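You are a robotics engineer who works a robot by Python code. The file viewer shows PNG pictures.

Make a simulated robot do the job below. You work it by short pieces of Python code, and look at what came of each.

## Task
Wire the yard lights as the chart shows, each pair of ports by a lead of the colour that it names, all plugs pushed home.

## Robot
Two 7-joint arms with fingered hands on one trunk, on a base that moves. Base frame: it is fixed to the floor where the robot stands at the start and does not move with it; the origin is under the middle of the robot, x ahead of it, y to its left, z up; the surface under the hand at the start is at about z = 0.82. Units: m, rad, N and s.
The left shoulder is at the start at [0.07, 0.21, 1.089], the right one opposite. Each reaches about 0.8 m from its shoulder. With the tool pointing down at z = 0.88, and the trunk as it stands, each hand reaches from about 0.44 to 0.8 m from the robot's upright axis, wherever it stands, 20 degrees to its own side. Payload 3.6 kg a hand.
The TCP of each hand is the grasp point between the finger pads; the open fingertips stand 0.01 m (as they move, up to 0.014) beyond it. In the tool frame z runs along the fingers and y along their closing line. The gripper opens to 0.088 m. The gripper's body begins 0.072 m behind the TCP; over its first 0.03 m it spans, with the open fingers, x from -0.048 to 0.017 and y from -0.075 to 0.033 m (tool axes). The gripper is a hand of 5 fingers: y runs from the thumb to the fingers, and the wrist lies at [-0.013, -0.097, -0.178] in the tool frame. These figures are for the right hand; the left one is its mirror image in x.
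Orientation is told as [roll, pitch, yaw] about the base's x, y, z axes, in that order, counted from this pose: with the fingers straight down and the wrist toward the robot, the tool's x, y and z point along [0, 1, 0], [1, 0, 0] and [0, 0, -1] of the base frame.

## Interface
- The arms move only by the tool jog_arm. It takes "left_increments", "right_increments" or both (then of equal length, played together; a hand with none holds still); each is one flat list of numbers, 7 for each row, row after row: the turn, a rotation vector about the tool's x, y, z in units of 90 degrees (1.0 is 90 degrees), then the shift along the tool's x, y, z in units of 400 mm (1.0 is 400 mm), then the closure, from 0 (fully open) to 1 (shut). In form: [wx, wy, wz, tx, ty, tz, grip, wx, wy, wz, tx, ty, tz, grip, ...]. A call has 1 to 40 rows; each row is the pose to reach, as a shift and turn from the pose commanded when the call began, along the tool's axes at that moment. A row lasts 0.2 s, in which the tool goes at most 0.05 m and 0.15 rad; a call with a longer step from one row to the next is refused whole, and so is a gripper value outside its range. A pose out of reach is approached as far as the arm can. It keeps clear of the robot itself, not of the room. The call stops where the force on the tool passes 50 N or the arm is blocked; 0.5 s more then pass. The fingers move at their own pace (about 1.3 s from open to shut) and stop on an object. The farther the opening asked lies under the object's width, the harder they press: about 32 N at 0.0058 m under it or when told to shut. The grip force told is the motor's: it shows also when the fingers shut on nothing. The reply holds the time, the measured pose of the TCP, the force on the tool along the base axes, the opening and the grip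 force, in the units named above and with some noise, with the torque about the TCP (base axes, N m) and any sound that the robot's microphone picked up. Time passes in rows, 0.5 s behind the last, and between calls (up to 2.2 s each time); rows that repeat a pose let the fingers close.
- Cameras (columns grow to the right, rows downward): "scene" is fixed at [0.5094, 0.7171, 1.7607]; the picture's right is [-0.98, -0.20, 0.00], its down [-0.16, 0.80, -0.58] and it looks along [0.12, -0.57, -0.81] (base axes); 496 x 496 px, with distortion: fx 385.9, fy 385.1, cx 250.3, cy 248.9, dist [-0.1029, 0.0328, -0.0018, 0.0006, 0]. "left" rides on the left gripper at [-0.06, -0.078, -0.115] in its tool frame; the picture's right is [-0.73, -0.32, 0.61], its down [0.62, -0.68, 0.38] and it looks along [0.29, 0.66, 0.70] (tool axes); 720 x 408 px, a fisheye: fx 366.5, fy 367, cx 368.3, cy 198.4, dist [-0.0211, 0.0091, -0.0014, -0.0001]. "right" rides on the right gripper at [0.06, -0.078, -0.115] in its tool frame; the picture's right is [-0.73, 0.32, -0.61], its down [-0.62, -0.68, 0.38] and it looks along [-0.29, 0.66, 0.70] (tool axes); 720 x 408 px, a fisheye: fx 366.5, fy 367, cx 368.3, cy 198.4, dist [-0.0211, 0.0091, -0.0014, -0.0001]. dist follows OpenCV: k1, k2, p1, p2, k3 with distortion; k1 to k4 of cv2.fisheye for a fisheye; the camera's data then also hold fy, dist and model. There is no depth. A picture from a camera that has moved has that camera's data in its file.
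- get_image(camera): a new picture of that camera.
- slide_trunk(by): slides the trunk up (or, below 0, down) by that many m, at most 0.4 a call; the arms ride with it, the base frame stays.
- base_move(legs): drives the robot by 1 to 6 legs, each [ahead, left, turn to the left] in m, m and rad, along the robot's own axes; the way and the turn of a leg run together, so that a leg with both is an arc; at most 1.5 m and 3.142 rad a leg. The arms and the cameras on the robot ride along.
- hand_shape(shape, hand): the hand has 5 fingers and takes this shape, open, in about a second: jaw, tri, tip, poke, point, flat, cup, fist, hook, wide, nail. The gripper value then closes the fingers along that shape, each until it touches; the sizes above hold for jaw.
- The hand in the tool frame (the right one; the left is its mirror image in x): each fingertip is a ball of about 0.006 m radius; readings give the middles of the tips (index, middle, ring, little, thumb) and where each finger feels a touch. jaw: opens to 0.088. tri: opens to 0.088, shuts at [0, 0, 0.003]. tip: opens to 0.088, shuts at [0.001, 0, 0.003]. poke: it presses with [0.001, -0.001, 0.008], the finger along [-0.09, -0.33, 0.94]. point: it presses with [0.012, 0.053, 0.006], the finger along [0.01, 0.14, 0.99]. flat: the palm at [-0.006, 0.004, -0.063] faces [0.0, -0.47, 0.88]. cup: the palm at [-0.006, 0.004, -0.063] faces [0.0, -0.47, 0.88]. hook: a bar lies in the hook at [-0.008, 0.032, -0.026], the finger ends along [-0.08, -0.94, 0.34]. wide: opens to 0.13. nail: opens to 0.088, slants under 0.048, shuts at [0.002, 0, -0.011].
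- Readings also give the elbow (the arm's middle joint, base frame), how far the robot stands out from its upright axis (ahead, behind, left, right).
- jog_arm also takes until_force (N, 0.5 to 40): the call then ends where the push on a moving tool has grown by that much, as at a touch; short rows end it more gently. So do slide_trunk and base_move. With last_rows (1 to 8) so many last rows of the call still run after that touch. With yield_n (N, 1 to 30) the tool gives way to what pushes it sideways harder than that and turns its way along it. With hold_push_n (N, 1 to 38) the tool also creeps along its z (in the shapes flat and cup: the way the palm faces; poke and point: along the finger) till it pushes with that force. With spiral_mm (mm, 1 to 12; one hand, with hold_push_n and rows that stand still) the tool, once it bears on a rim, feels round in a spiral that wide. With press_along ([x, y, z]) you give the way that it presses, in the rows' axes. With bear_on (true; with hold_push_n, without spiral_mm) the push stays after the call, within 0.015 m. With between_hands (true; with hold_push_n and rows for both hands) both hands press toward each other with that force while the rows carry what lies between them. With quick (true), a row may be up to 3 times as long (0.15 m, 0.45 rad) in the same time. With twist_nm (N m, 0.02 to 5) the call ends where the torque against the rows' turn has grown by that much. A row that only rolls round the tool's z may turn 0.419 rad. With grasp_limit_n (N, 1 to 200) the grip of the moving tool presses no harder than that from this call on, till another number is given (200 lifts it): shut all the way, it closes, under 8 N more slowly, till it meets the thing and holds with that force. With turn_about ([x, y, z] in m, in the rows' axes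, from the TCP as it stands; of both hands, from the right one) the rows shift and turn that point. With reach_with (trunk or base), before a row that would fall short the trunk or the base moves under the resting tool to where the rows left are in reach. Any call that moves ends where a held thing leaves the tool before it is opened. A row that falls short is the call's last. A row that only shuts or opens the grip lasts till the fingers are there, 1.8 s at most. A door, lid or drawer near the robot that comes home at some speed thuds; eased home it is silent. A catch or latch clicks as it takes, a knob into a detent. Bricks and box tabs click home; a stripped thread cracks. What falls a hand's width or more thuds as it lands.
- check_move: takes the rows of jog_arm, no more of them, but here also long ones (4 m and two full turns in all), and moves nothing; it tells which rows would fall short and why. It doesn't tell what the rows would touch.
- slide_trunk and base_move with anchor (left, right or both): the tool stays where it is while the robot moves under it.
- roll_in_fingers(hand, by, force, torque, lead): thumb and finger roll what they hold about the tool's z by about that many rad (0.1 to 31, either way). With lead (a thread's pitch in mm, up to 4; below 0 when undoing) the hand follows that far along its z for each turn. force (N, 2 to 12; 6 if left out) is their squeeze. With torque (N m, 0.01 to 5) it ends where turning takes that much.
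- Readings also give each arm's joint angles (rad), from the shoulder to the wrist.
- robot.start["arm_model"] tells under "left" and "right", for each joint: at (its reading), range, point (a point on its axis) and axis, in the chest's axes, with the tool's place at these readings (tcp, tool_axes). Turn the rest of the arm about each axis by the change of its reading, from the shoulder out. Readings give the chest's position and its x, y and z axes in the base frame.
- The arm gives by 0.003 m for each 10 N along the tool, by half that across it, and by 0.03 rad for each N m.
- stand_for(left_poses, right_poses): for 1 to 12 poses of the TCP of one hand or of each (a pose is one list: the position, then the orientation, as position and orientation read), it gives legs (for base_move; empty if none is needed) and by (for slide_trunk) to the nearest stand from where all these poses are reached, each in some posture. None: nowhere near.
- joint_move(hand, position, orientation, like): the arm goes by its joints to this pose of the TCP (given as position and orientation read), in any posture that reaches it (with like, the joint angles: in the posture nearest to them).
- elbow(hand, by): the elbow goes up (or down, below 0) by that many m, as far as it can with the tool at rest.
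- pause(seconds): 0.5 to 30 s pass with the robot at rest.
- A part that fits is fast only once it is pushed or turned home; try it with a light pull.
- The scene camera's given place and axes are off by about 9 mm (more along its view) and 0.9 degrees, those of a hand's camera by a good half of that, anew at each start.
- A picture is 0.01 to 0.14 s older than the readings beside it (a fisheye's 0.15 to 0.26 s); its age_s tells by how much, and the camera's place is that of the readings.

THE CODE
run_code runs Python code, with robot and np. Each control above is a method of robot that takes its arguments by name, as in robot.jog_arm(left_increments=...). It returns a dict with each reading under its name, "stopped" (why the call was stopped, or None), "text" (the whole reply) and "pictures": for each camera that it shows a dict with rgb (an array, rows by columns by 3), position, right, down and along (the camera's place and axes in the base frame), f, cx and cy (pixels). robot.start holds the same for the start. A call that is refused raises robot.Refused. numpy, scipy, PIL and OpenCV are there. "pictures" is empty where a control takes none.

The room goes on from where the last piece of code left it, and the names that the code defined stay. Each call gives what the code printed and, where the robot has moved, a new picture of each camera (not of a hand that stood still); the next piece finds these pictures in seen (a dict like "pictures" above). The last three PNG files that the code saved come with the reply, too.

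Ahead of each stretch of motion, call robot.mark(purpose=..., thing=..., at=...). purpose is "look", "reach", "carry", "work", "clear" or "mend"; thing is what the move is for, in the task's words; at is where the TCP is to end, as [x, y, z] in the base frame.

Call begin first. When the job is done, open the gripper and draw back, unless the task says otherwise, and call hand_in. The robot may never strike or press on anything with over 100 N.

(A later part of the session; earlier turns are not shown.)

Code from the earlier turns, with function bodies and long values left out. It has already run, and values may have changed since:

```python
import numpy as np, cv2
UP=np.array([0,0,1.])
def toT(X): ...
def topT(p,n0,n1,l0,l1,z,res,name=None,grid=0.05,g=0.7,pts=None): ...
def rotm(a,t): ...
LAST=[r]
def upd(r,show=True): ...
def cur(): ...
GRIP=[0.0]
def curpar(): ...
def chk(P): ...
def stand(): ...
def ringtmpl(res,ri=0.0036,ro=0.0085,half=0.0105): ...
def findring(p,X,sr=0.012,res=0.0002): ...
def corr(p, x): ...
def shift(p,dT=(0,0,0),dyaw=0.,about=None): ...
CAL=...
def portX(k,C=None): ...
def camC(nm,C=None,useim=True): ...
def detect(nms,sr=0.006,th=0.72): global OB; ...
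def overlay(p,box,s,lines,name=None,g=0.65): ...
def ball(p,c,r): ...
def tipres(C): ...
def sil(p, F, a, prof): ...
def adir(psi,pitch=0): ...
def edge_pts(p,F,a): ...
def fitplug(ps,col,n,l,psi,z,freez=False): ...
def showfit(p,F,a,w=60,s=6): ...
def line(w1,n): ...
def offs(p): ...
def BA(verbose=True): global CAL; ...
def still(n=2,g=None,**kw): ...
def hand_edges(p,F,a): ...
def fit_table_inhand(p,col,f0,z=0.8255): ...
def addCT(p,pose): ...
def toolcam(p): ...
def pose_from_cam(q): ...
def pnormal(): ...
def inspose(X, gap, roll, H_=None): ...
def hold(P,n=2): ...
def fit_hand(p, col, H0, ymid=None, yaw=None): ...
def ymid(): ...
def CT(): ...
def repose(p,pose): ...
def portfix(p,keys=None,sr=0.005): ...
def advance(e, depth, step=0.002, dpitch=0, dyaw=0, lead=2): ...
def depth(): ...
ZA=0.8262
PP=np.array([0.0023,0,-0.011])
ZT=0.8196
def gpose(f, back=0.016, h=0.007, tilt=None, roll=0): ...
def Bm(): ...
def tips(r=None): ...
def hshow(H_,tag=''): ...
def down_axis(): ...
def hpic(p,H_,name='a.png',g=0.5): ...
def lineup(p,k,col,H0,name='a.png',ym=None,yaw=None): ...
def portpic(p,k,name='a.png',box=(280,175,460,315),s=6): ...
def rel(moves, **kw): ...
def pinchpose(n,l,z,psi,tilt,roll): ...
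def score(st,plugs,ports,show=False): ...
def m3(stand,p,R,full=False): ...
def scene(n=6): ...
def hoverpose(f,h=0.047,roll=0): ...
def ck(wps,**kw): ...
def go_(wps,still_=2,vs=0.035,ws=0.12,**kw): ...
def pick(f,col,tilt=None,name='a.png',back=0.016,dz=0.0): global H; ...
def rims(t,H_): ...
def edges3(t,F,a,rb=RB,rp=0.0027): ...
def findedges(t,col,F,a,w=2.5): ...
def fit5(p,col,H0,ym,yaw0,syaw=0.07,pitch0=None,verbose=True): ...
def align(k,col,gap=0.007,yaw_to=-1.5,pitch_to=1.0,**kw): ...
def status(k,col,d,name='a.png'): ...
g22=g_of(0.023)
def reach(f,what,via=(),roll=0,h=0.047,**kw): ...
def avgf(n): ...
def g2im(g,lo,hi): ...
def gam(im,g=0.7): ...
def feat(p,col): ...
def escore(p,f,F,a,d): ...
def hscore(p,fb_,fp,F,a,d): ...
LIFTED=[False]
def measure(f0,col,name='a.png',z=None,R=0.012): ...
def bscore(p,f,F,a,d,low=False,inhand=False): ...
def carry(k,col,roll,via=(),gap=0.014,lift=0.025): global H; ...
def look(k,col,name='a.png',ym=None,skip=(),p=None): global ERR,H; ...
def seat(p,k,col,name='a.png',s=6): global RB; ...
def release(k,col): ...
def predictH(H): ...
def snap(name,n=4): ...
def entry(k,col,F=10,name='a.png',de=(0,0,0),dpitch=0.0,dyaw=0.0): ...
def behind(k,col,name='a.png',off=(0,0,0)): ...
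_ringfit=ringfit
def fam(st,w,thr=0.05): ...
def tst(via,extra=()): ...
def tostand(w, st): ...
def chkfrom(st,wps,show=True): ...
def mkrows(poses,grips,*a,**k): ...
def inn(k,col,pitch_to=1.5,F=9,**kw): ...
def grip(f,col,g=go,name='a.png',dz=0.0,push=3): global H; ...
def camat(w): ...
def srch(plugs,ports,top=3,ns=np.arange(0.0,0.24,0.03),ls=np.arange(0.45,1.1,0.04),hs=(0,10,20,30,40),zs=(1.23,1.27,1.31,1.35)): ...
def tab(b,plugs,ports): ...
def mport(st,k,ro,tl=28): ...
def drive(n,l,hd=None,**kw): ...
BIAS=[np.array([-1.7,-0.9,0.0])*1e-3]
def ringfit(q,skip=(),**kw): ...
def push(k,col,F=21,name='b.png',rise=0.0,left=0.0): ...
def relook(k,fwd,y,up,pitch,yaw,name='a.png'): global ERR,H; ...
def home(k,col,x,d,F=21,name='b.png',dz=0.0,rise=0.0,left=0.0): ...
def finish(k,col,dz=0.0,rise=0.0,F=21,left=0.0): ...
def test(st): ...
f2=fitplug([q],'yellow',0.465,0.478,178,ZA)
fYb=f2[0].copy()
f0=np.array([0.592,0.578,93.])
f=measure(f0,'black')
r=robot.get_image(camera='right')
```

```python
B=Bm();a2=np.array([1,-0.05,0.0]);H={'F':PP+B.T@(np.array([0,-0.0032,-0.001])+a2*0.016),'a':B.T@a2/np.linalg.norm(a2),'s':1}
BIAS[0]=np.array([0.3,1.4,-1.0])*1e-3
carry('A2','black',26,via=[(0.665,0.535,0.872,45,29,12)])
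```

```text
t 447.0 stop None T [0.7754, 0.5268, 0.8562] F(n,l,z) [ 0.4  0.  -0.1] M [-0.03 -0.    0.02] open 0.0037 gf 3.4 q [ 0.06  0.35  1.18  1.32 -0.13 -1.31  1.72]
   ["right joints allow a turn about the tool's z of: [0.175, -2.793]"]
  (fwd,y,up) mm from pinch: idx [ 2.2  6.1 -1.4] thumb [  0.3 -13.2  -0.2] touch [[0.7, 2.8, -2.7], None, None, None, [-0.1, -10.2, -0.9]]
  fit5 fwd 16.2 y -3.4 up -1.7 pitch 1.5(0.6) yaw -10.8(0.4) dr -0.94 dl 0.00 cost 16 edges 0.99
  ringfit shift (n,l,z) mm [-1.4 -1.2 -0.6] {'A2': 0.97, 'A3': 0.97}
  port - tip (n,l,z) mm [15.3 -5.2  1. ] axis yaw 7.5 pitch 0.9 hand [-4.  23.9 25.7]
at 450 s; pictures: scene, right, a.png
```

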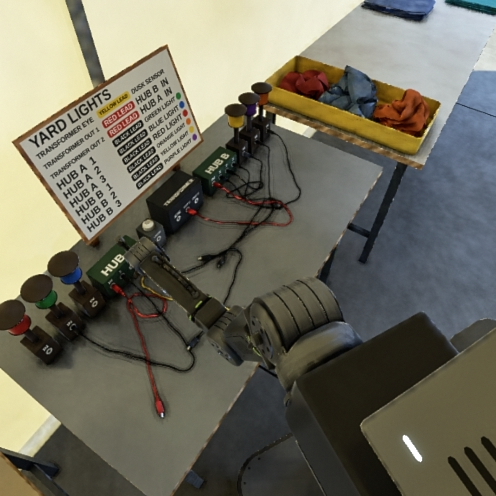

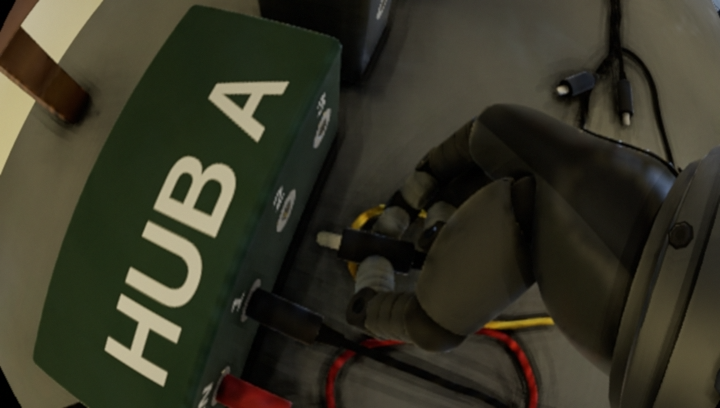

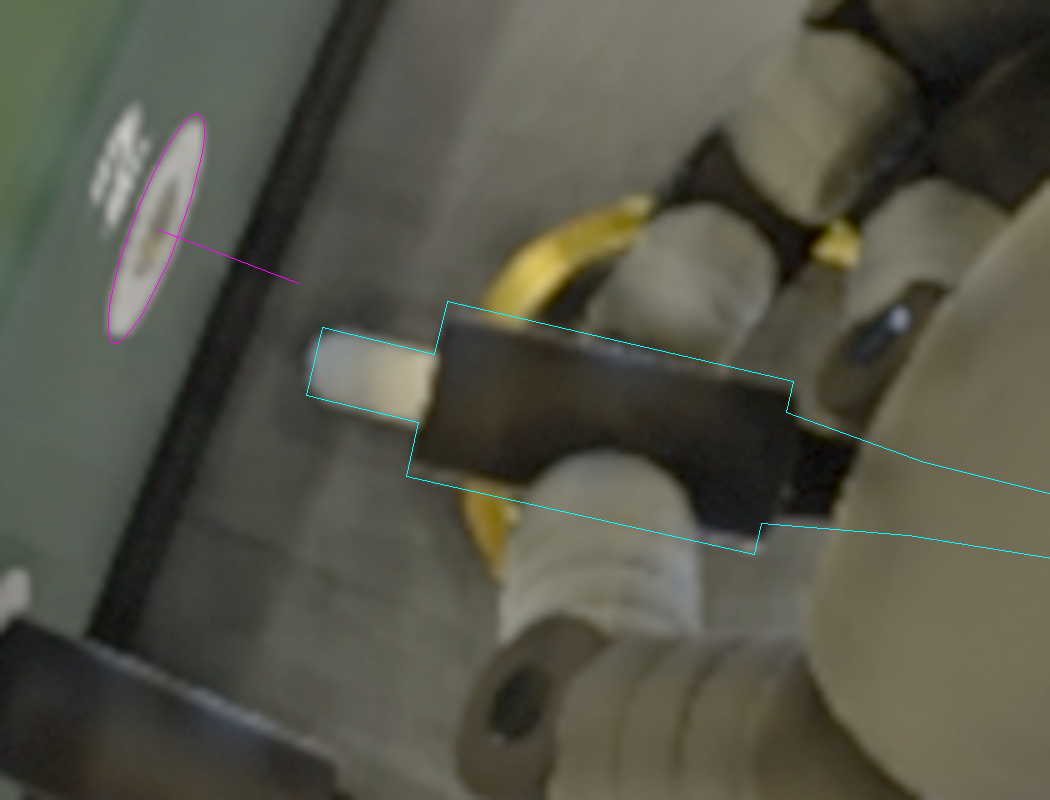

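```python
BIAS[0]=np.array([-0.7,0.5,-1.4])*1e-3
def inn(k,col,pitch_to=1.5,F=7,yaw_to=-1.5,**kw):
    e,yw,pt=align(k,col,pitch_to=pitch_to,yaw_to=yaw_to)
    if abs(e[1])<0.003 and abs(e[2])<0.003 and 0.004<e[0]<0.011 and abs(yw-yaw_to)<3.5 and abs(pt-pitch_to)<3.5:
        entry(k,col,F=F,name='b.png',**kw)
inn('A2','black',1.5,F=6.5,yaw_to=0.5)
```

```text
t 454.2 stop None T [0.7844, 0.5237, 0.8559] F(n,l,z) [-1.2 -0.4 -1. ] M [-0.02 -0.02 -0.01] open 0.0039 gf 3.3 q [ 0.12  0.37  1.18  1.26 -0.22 -1.31  1.84]
   ["right joints allow a turn about the tool's z of: [1.396, -2.967]"]
  (fwd,y,up) mm from pinch: idx [ 2.2  6.1 -1.4] thumb [  0.3 -13.2  -0.2] touch [[0.7, 2.9, -2.5], None, None, None, [1.4, -10.3, -0.4]]
  fit5 fwd 16.3 y -3.4 up -1.6 pitch -0.2(2.9) yaw -9.7(1.9) dr -1.01 dl 0.07 cost 13 edges 0.89
  ringfit shift (n,l,z) mm [ 0.5 -0.2  0.2] {'A2': 0.82, 'A3': 0.87}
  port - tip (n,l,z) mm [5.3 0.8 1.3] axis yaw -0.1 pitch -0.3 hand [-11.   24.8  25.5]
t 459.3 stop stopped in row 9 (right hand): the force on the tool changed by as much as was asked; the commanded pose now lies on the row's line, as far along as the tool got T [0.7967, 0.5251, 0.8577] F(n,l,z) [-3.5 -1.7 -0.2] M [-0.02 -0.01 -0.01] open 0.0036 gf 7.4 q [ 0.14  0.4   1.17  1.21 -0.23 -1.3   1.85]
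   ["right joints allow a turn about the tool's z of: [1.222, -2.793]", "stopped in row 9 (right hand): the force on the tool changed by as much as was asked; the commanded pose now lies on the row's line, as far along as the tool got"]
  (fwd,y,up) mm from pinch: idx [ 2.6  5.5 -1.3] thumb [ -1.3 -14.5  -1. ] touch [[2.4, 2.9, -1.0], None, None, None, [-0.2, -10.3, -0.7]]
  hand says pin 7.0 mm in
at 459 s; pictures: scene, right, a.png, b.png
```

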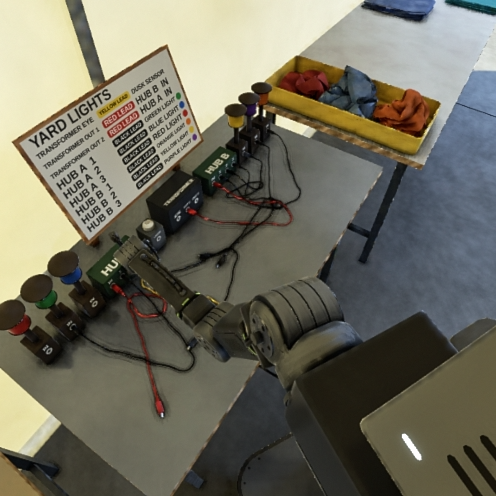

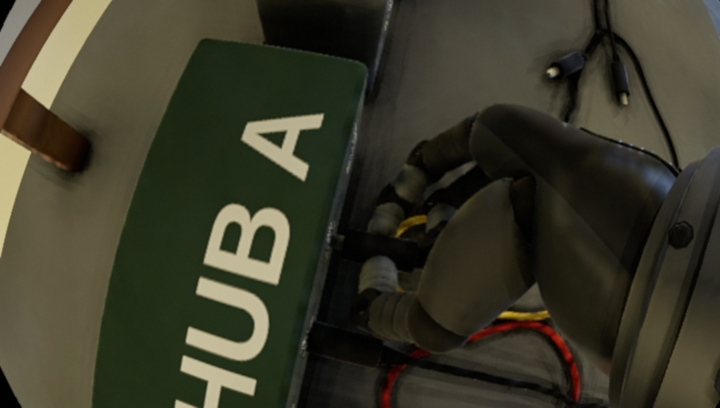

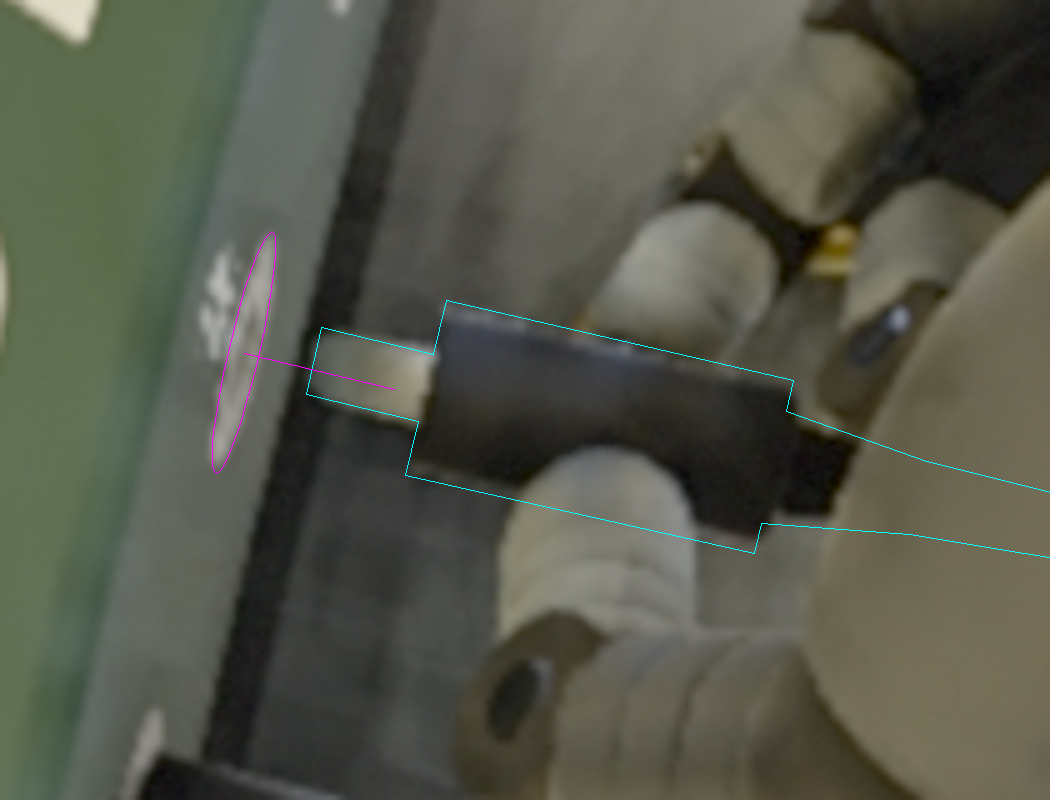

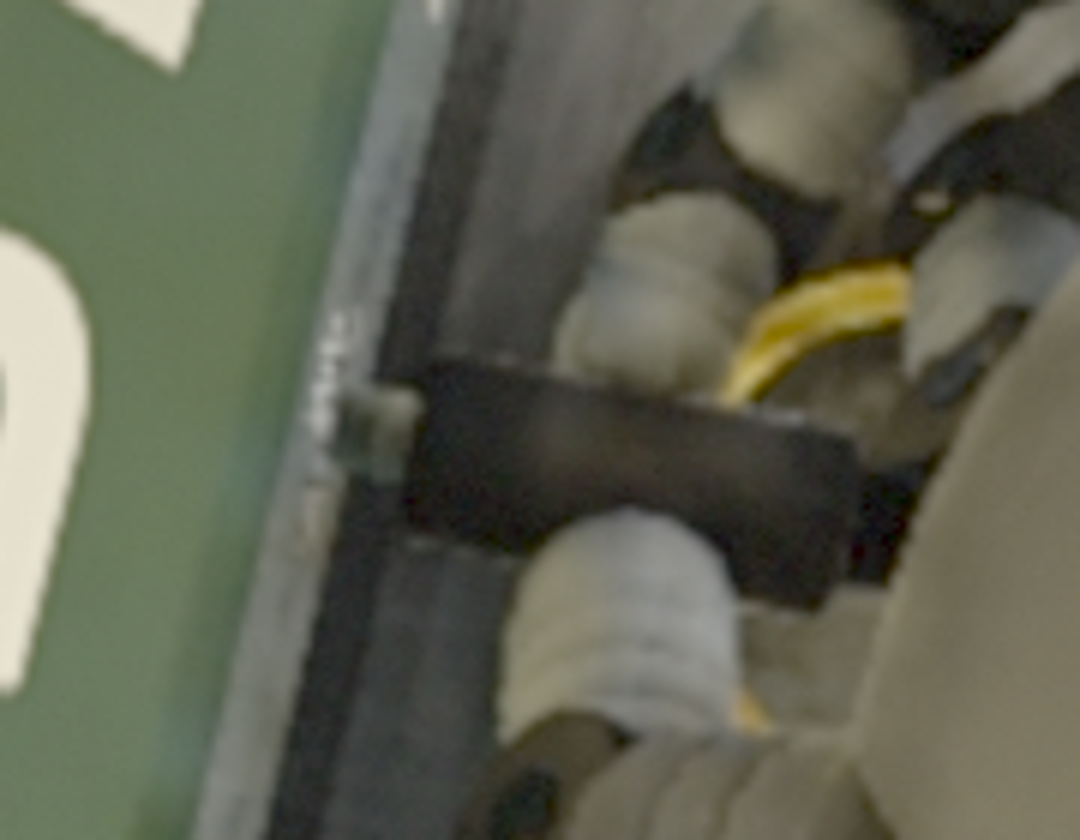

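```python
def behind(k,col,name='a.png',off=(0,0,0),yaw_to=None):
    p0,R0_=cur();nn=pnormal();ll=np.cross(UP,nn);X=portX(k);Fw=toT(LAST[0]['right_wrist_force']);un=max(0,-Fw[0])*0.00055
    c=np.array([-0.039,-0.0016,-0.0016])+np.array(off)-toT(p0+R0_@PP-X);c[0]-=un;c[1]+=Fw[1]*0.0003;c[1:]=np.clip(c[1:],-0.006,0.006)
    dy=0 if yaw_to is None else np.radians(yaw_to-curpar()[3]);poses=[]
    for u in (0,0.0,0.35,0.8,1,1,1):
        R=rotm(UP,dy*u)@R0_;poses.append((p0+R0_@PP-R@PP+nn*(-un+(c[0]+un)*u)+ll*c[1]*u+UP*c[2]*u,R))
    upd(robot.jog_arm(right_increments=mkrows(poses,[g22]*len(poses))));GRIP[0]=g22
    return seat(snap('last',3),k,col,name)
def finish(k,col,dz=0.0,rise=0.0,F=21,left=0.0,yaw_to=None):
    x,d=behind(k,col,off=-BIAS[0]+np.array([0,0,dz]),yaw_to=yaw_to)
    if not 2.5<x[0]<5.8 or abs(x[1])>3 or abs(x[2])>2.2: print('look first',x);return x,d
    if home(k,col,x,d,F=F,dz=dz,rise=rise,left=left): release(k,col)
    return x,d
x,d=finish('A2','black',dz=0.001,yaw_to=-5)
```

```text
t 461.1 stop None T [0.775, 0.528, 0.8565] F(n,l,z) [-0.7 -0.2  0.3] M [-0.01 -0.01  0.  ] open 0.0232 gf 0.1 q [ 0.07  0.33  1.18  1.33 -0.15 -1.3   1.74]
   ["right joints allow a turn about the tool's z of: [0.175, -2.793]"]
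  ringfit shift (n,l,z) mm [-0.1 -0.8  0.3] {'A3': 0.96}
  seat A2 gap 2.4 mm, off -1.3 mm, angle 3.3 deg, score 0.24
  pinch - port (n,l,z) mm [-41.1  -1.   -0.5]
look first [ 2.399 -1.265  1.168]
at 461 s; pictures: scene, right, a.png
```

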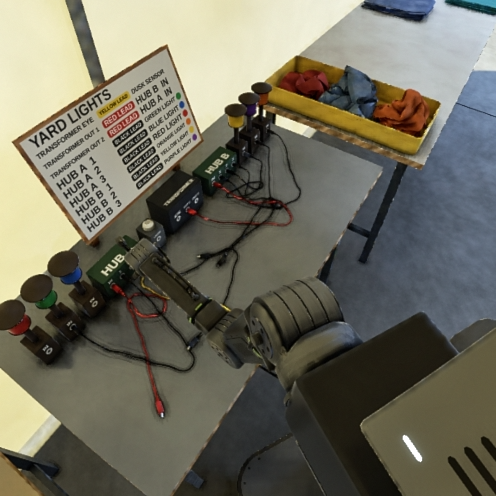

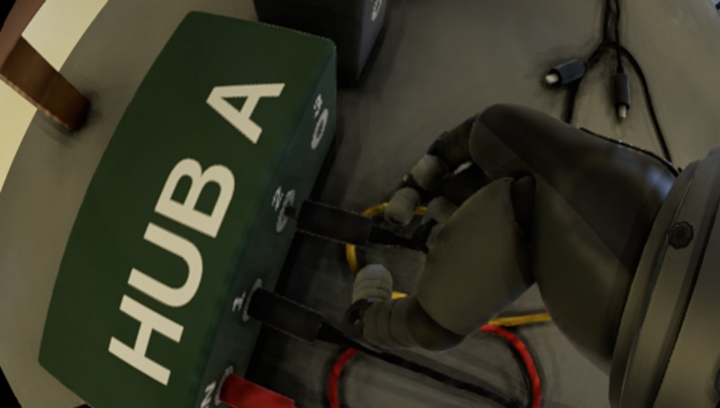

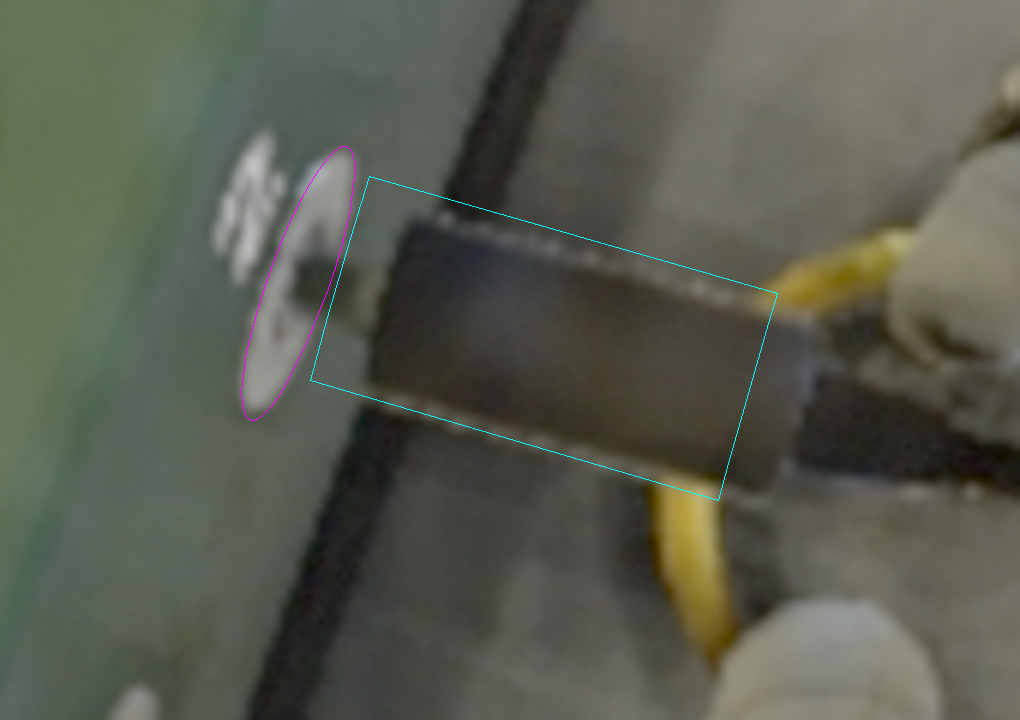

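```python
r=rel([(0,-0.002,-0.0017,g22),(0,-0.002,-0.0017,1.0),(0,-0.002,-0.0017,1.0),(0,-0.002,-0.0017,1.0)],grasp_limit_n=11);tips()
u=[(Bm()@(v-PP))[2] for v in (r.get('right_touch') or []) if v is not None];print(u)
x,d=seat(snap('last',3),'A2','black','a.png')
```

```text
t 463.5 stop None T [0.7764, 0.5271, 0.8562] F(n,l,z) [-1.2  0.2 -0.4] M [ 0.01 -0.03  0.03] open 0.0025 gf 4.8 q [ 0.07  0.34  1.18  1.32 -0.15 -1.3   1.73]
   ["right joints allow a turn about the tool's z of: [0.175, -2.793]"]
  (fwd,y,up) mm from pinch: idx [ 1.3  8.4 -0.2] thumb [-1.6 -6.6 -0.8] touch [[0.8, 4.0, -2.2], None, None, None, [3.6, -3.1, -2.1]]
[np.float64(-0.002205549174519145), np.float64(-0.002130530743184516)]
  ringfit shift (n,l,z) mm [-1.3 -1.2  0.2] {'A3': 0.97}
  seat A2 gap 6.4 mm, off -0.5 mm, angle 3.6 deg, score 0.35
  pinch - port (n,l,z) mm [-40.8  -2.3  -0.9]
at 463 s; pictures: scene, right, a.png
```

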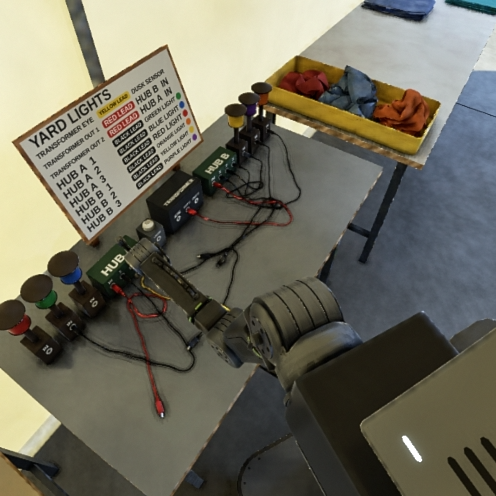

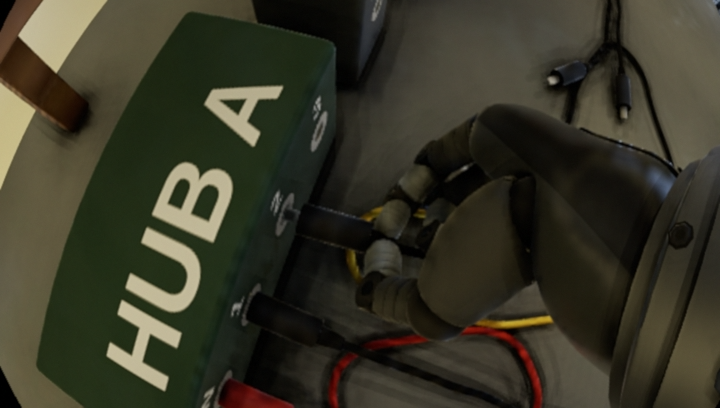

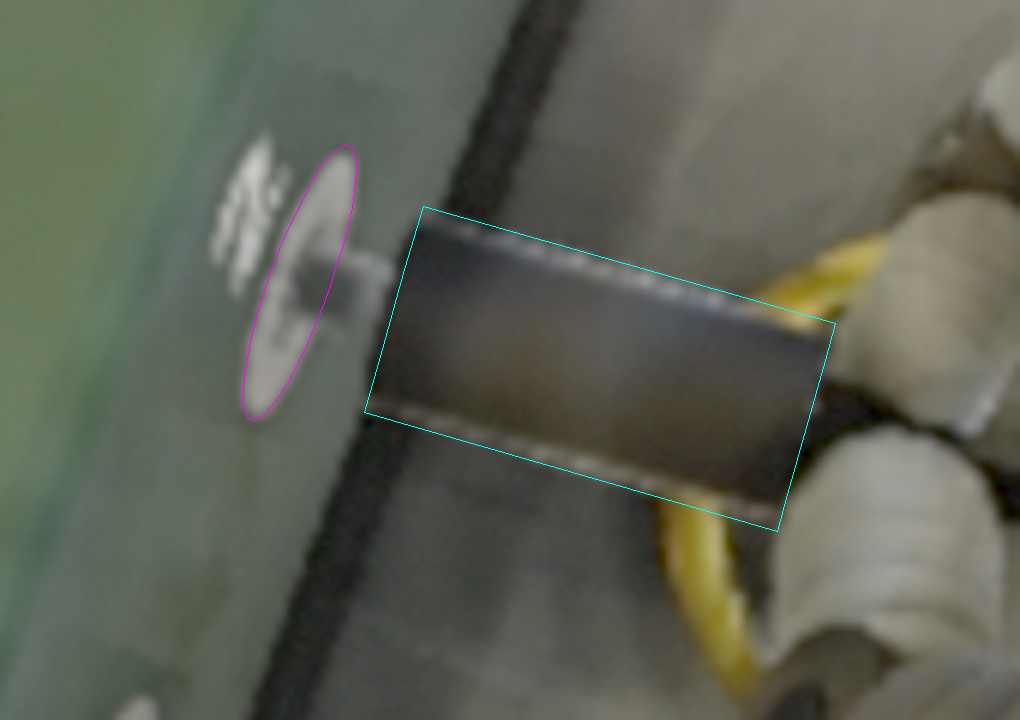

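```python
rows=[(0.0008,0.0011,0.0007,1.0),(0.0018,0.0022,0.0014,1.0)]+[(0.0018+0.0028*i,0.0024,0.0015,1.0) for i in range(1,10)]
r=rel(rows,until_force=22);tips()
ok='snap' in r['text'];print(ok)
if ok: release('A2','black')
else: seat(snap('last',4),'A2','black','a.png')
```

```text
t 465.9 stop stopped in row 10 (right hand): the force on the tool changed by as much as was asked; the commanded pose now lies on the row's line, as far along as the tool got T [0.7822, 0.5267, 0.8574] F(n,l,z) [-10.4   0.4   0.6] M [ 0.04 -0.04 -0.05] open 0.003 gf 11.4 q [ 0.09  0.36  1.18  1.28 -0.16 -1.29  1.74]
   ["right joints allow a turn about the tool's z of: [1.222, -2.618]", 'heard: snap', "stopped in row 10 (right hand): the force on the tool changed by as much as was asked; the commanded pose now lies on the row's line, as far along as the tool got"]
  (fwd,y,up) mm from pinch: idx [ 1.3  8.4 -0.2] thumb [-1.1 -6.9  1. ] touch [[5.3, 3.2, -3.4], None, None, None, [2.3, -3.6, -2.6]]
True
t 467.3 stop None T [0.7779, 0.5272, 0.8572] F(n,l,z) [3.3 0.3 1.9] M [0.01 0.04 0.03] open 0.0008 gf 10.5 q [ 0.08  0.35  1.18  1.31 -0.16 -1.3   1.74]
   ["right joints allow a turn about the tool's z of: [0.175, -2.793]"]
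  ringfit shift (n,l,z) mm [ 0.3 -0.1  0.1] {'A3': 0.95}
  seat A2 gap 0.5 mm, off 0.1 mm, angle 1.7 deg, score 0.40
  pinch - port (n,l,z) mm [-37.7  -1.1  -0. ]
t 469.1 stop None T [0.7645, 0.5284, 0.8877] F(n,l,z) [-0.4  0.1  1.7] M [0.03 0.02 0.02] open 0.0251 gf 0.0 q [ 0.11  0.3   1.23  1.47 -0.19 -1.41  1.67]
   ["right joints allow a turn about the tool's z of: [0.0, -3.491]"]
at 469 s; pictures: scene, right, c.png
```

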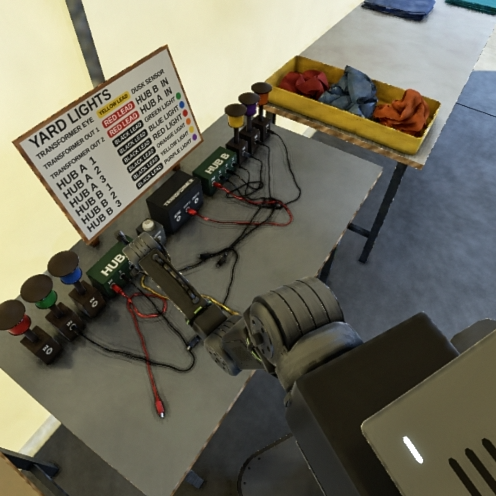

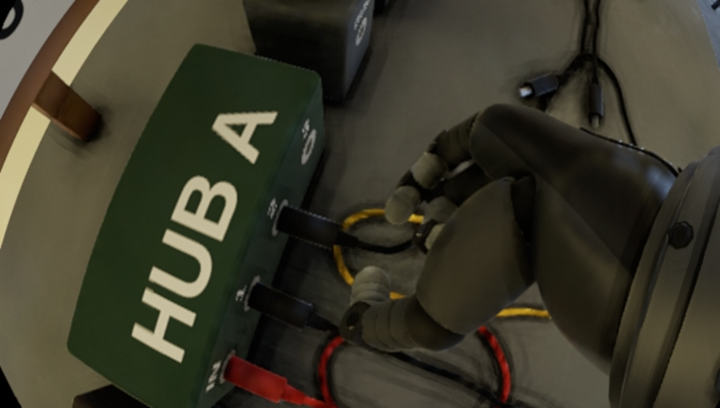

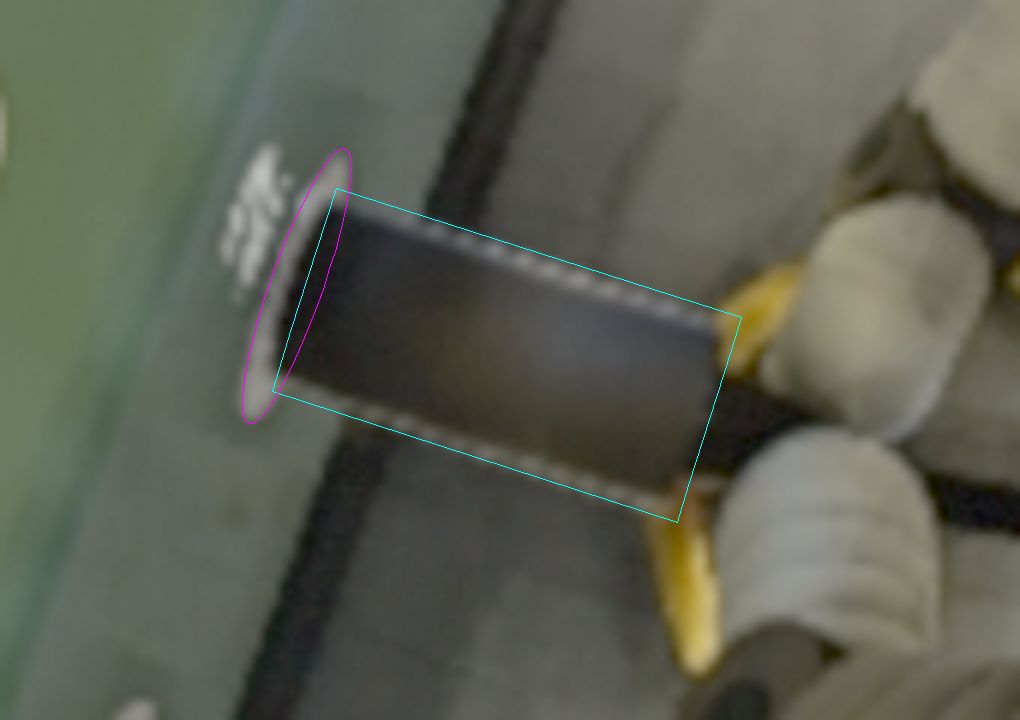

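```python
c=scene(4)
topT(c,0.42,0.85,0.2,0.8,ZA,0.00055,'a.png')
q=corr(snap('last',4),CAL['mount']['R'])
topT(q,0.54,0.72,0.24,0.42,ZT+0.005,0.0002,'b.png',grid=0.02,g=0.5)
```

```text
at 469 s; pictures: a.png, b.png
```

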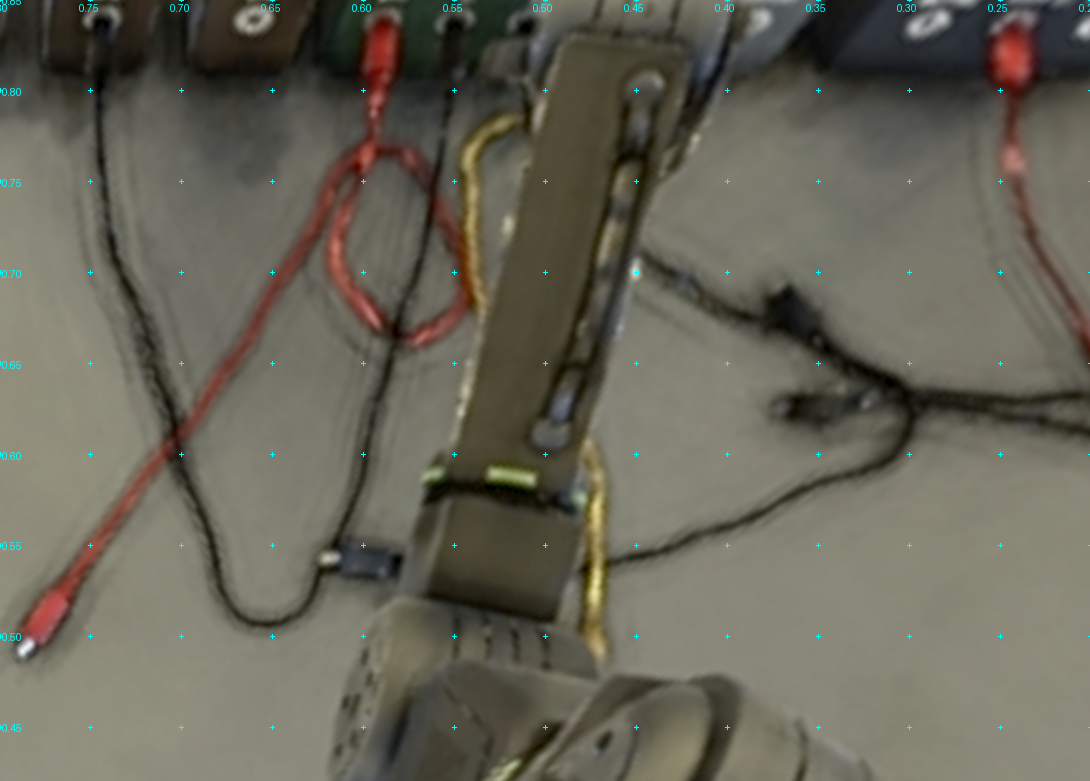

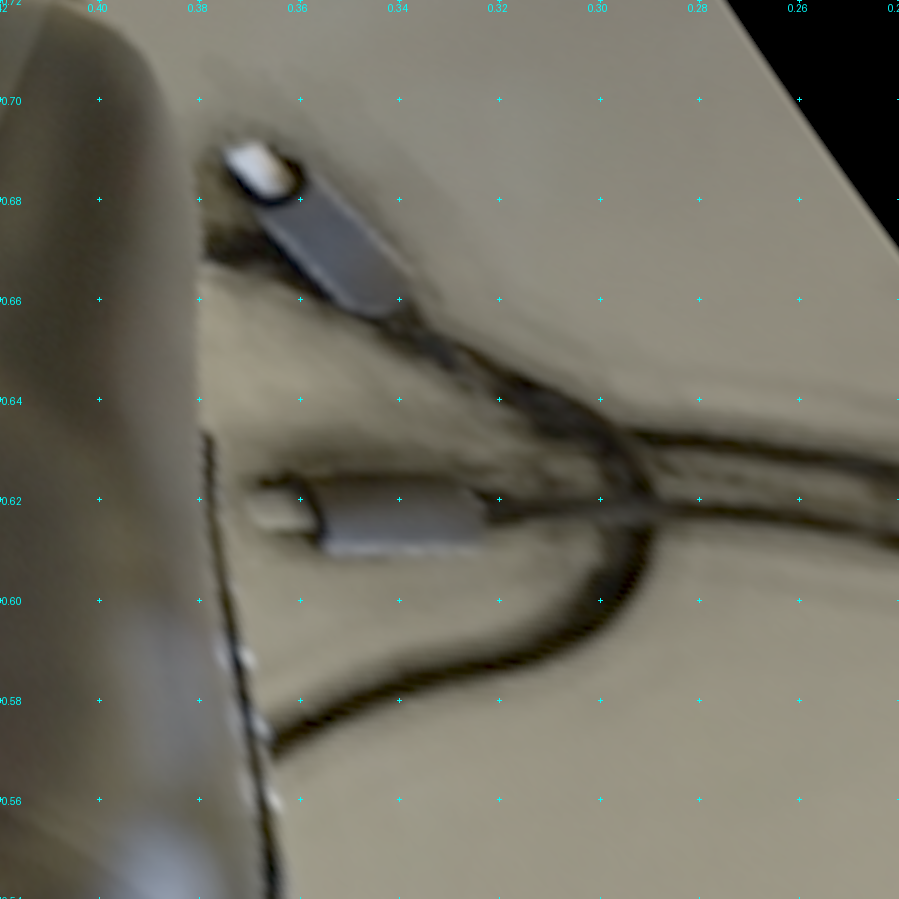

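```python
TILT=30
f0=fYb[:3].copy()
reach(f0,'yellow lead plug',via=[(0.70,0.52,0.895,22,29,14),(0.59,0.49,0.89,110,30,0)])
f=measure(f0,'yellow')
```

```text
t 476.4 stop None T [0.5172, 0.4639, 0.8565] F(n,l,z) [0.7 0.3 0.8] M [-0.02  0.02  0.04] open 0.0251 gf 0.1 q [-1.01  0.75  0.6   1.12  2.11 -1.41 -1.6 ]
   ["right joints allow a turn about the tool's z of: [2.269, -0.175]"]
plug [0.4692, 0.4805, 174.7262, 0.8262] score 0.85
at 476 s; pictures: scene, right, a.png
```

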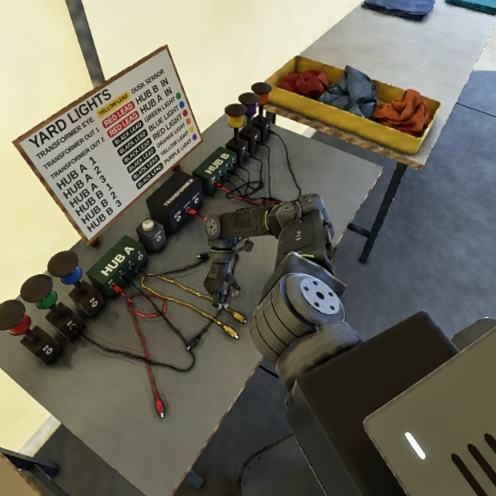

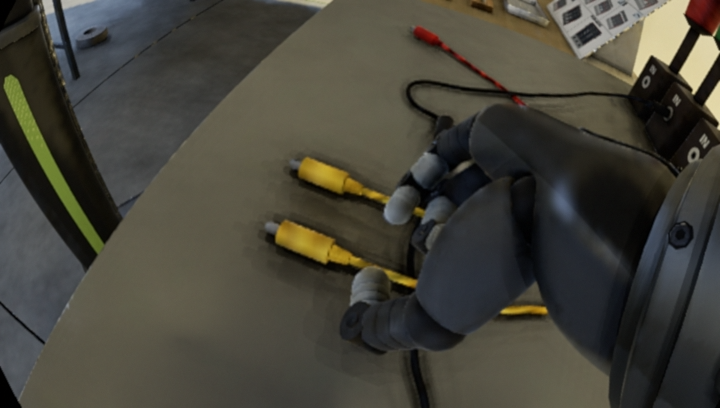

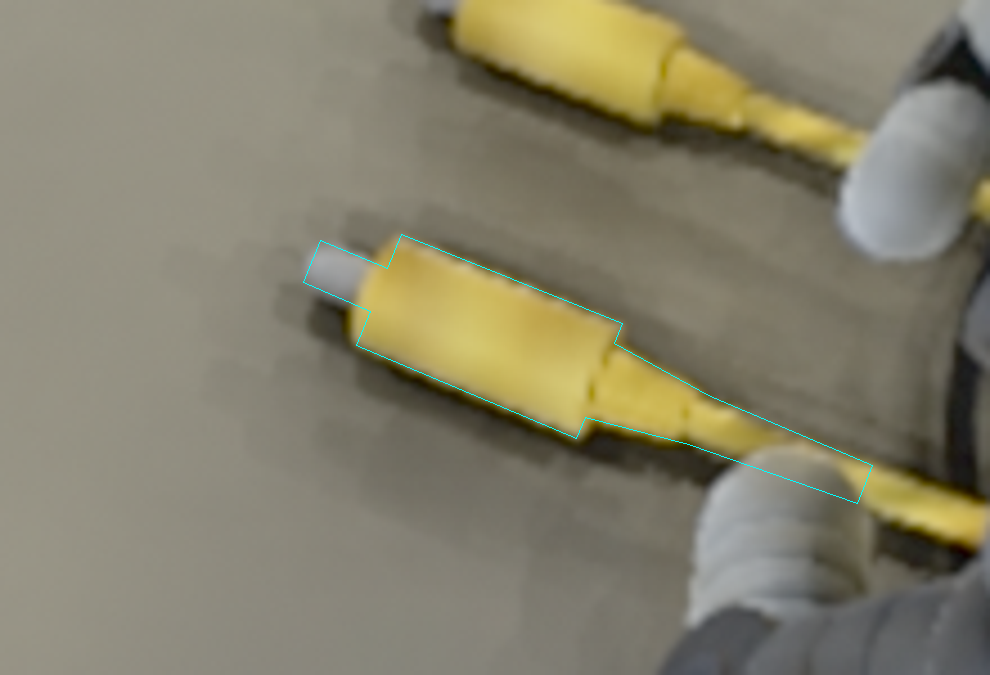

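```python
TILT=29
LIFTED[0]=False; H=pick(f,'yellow',back=0.0175)
```

```text
t 477.8 stop None T [0.4824, 0.4791, 0.8197] F(n,l,z) [ 0.3 -0.6  0.6] M [-0.02  0.02  0.03] open 0.0251 gf 0.1 q [-1.01  0.7   0.49  1.18  2.12 -1.26 -1.62]
   ["right joints allow a turn about the tool's z of: [4.363, -0.349]"]
t 480.6 stop None T [0.4825, 0.4798, 0.8144] F(n,l,z) [-0.6  0.1  3.4] M [-0.04  0.02  0.01] open 0.0087 gf 7.7 q [-0.99  0.7   0.48  1.16  2.11 -1.27 -1.63]
   ["right joints allow a turn about the tool's z of: [4.189, -0.349]"]
  (fwd,y,up) mm from pinch: idx [0.2 7.2 0.8] thumb [  0.5 -12.2   0.5] touch [[0.8, 4.0, -0.0], None, None, None, [0.1, -10.9, -0.5]]
  pinch height 5.5
on table front (fwd,y,up) [16.  -3.1  1.1] at tips [ 0.  -3.3  1.1] pitch 0.0 yaw 0.9 score 0.78
at 481 s; pictures: scene, right, a.png
```

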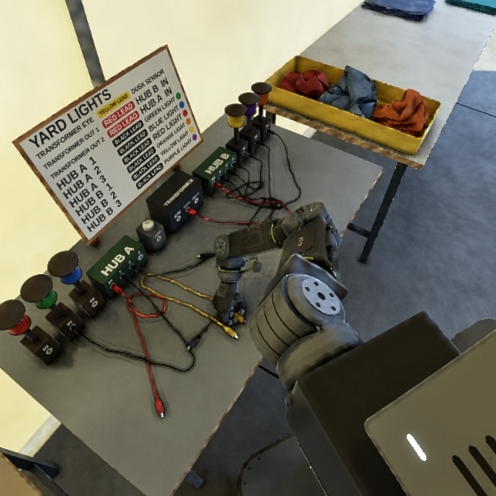

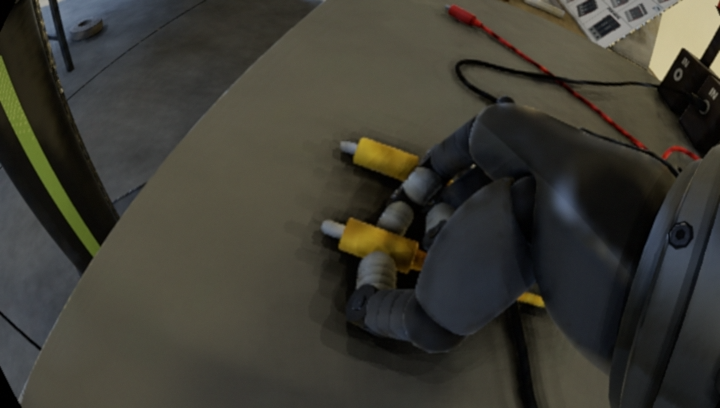

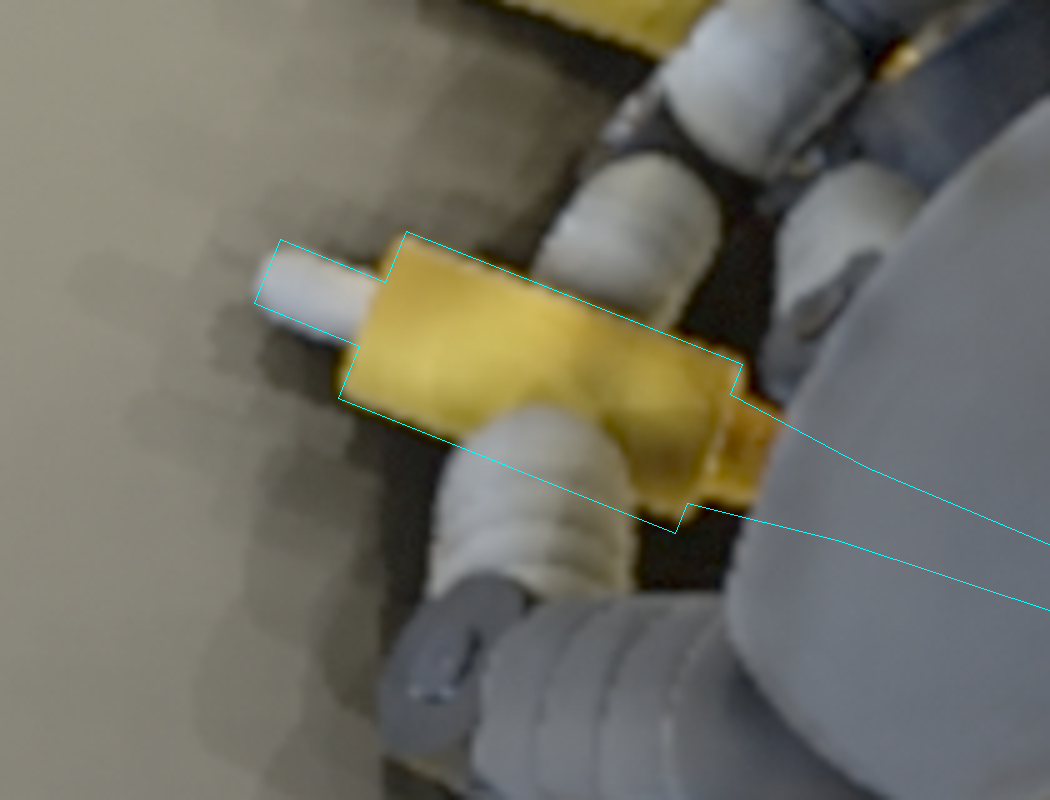

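```python
carry('dusk','yellow',8,via=[(0.525,0.505,0.868,132,29,0),(0.635,0.50,0.885,55,29,0),(0.715,0.44,0.88,12,28,6)])
```

```text
t 488.4 stop None T [0.776, 0.405, 0.854] F(n,l,z) [ 0.   1.1 -0.4] M [0.02 0.04 0.02] open 0.0063 gf 8.0 q [ 0.05  0.42  1.35  1.14 -0.4  -1.08  1.56]
   ["right joints allow a turn about the tool's z of: [1.047, -2.269]"]
  (fwd,y,up) mm from pinch: idx [ 1.3  6.8 -1.6] thumb [ -1.3 -13.7   0.7] touch [[1.3, 4.3, -0.2], None, None, None, [0.1, -8.7, 0.2]]
  fit5 fwd 16.5 y -2.5 up -2.0 pitch 1.8(1.4) yaw -4.2(0.9) dr -0.39 dl 0.03 cost 2 edges 0.98
  ringfit shift (n,l,z) mm [-0.6 -1.   0.7] {'dusk': 0.96, 'eye': 0.93}
  port - tip (n,l,z) mm [14.2 -0.2  4.5] axis yaw 1.6 pitch -2.7 hand [-2.3 25.5  8.1]
at 488 s; pictures: scene, right, a.png
```

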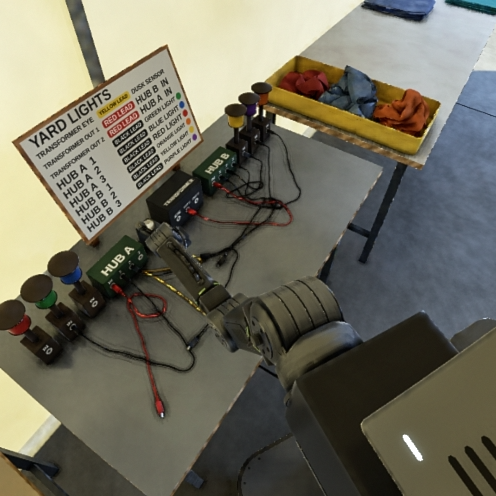

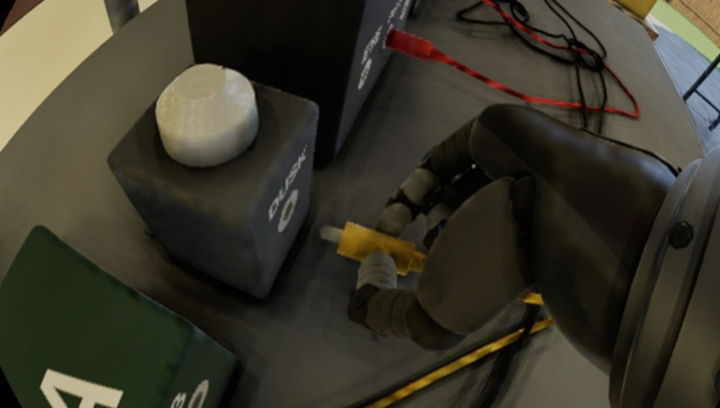

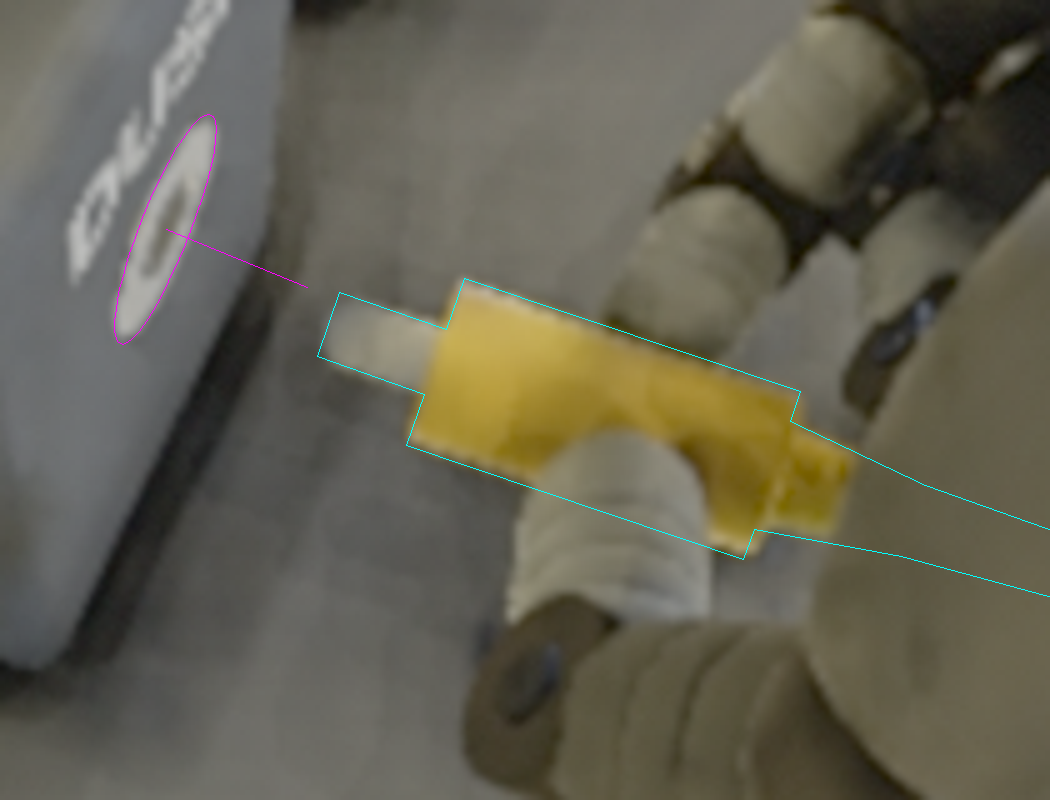

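```python
BIAS[0]=np.array([-1.0,-0.2,-0.8])*1e-3
inn('dusk','yellow',0.5,F=6.5)
```

```text
t 490.0 stop None T [0.7833, 0.4049, 0.8574] F(n,l,z) [-0.3 -0.4 -0.2] M [0.01 0.01 0.01] open 0.0063 gf 7.9 q [ 0.07  0.42  1.36  1.13 -0.44 -1.04  1.64]
   ["right joints allow a turn about the tool's z of: [1.047, -2.443]"]
  (fwd,y,up) mm from pinch: idx [ 1.3  6.8 -1.6] thumb [ -1.3 -13.7   0.7] touch [[1.3, 3.3, 0.0], None, None, None, [-0.7, -8.2, -0.8]]
  fit5 fwd 16.5 y -2.7 up -1.8 pitch 1.2(1.4) yaw -3.9(0.9) dr -0.40 dl -0.00 cost 2 edges 0.94
  ringfit shift (n,l,z) mm [0.2 1.3 0.3] {'dusk': 0.93, 'eye': 0.94, 'o2': 0.91}
  port - tip (n,l,z) mm [ 6.8 -0.7 -0.1] axis yaw -1.3 pitch -0.4 hand [-4.6 28.4  8.2]
t 492.2 stop stopped in row 9 (right hand): the force on the tool changed by as much as was asked; the commanded pose now lies on the row's line, as far along as the tool got T [0.7963, 0.4035, 0.8586] F(n,l,z) [-2.5 -1.  -0.4] M [-0.    0.01  0.01] open 0.0073 gf 7.8 q [ 0.09  0.47  1.35  1.06 -0.45 -1.02  1.65]
   ["right joints allow a turn about the tool's z of: [0.873, -2.269]", "stopped in row 9 (right hand): the force on the tool changed by as much as was asked; the commanded pose now lies on the row's line, as far along as the tool got"]
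  (fwd,y,up) mm from pinch: idx [1.8 6.9 0.7] thumb [ -1.2 -13.4  -0.1] touch [[2.8, 3.1, -1.1], None, None, None, [0.8, -8.8, -1.0]]
  hand says pin 6.2 mm in
at 492 s; pictures: scene, right, a.png, b.png
```

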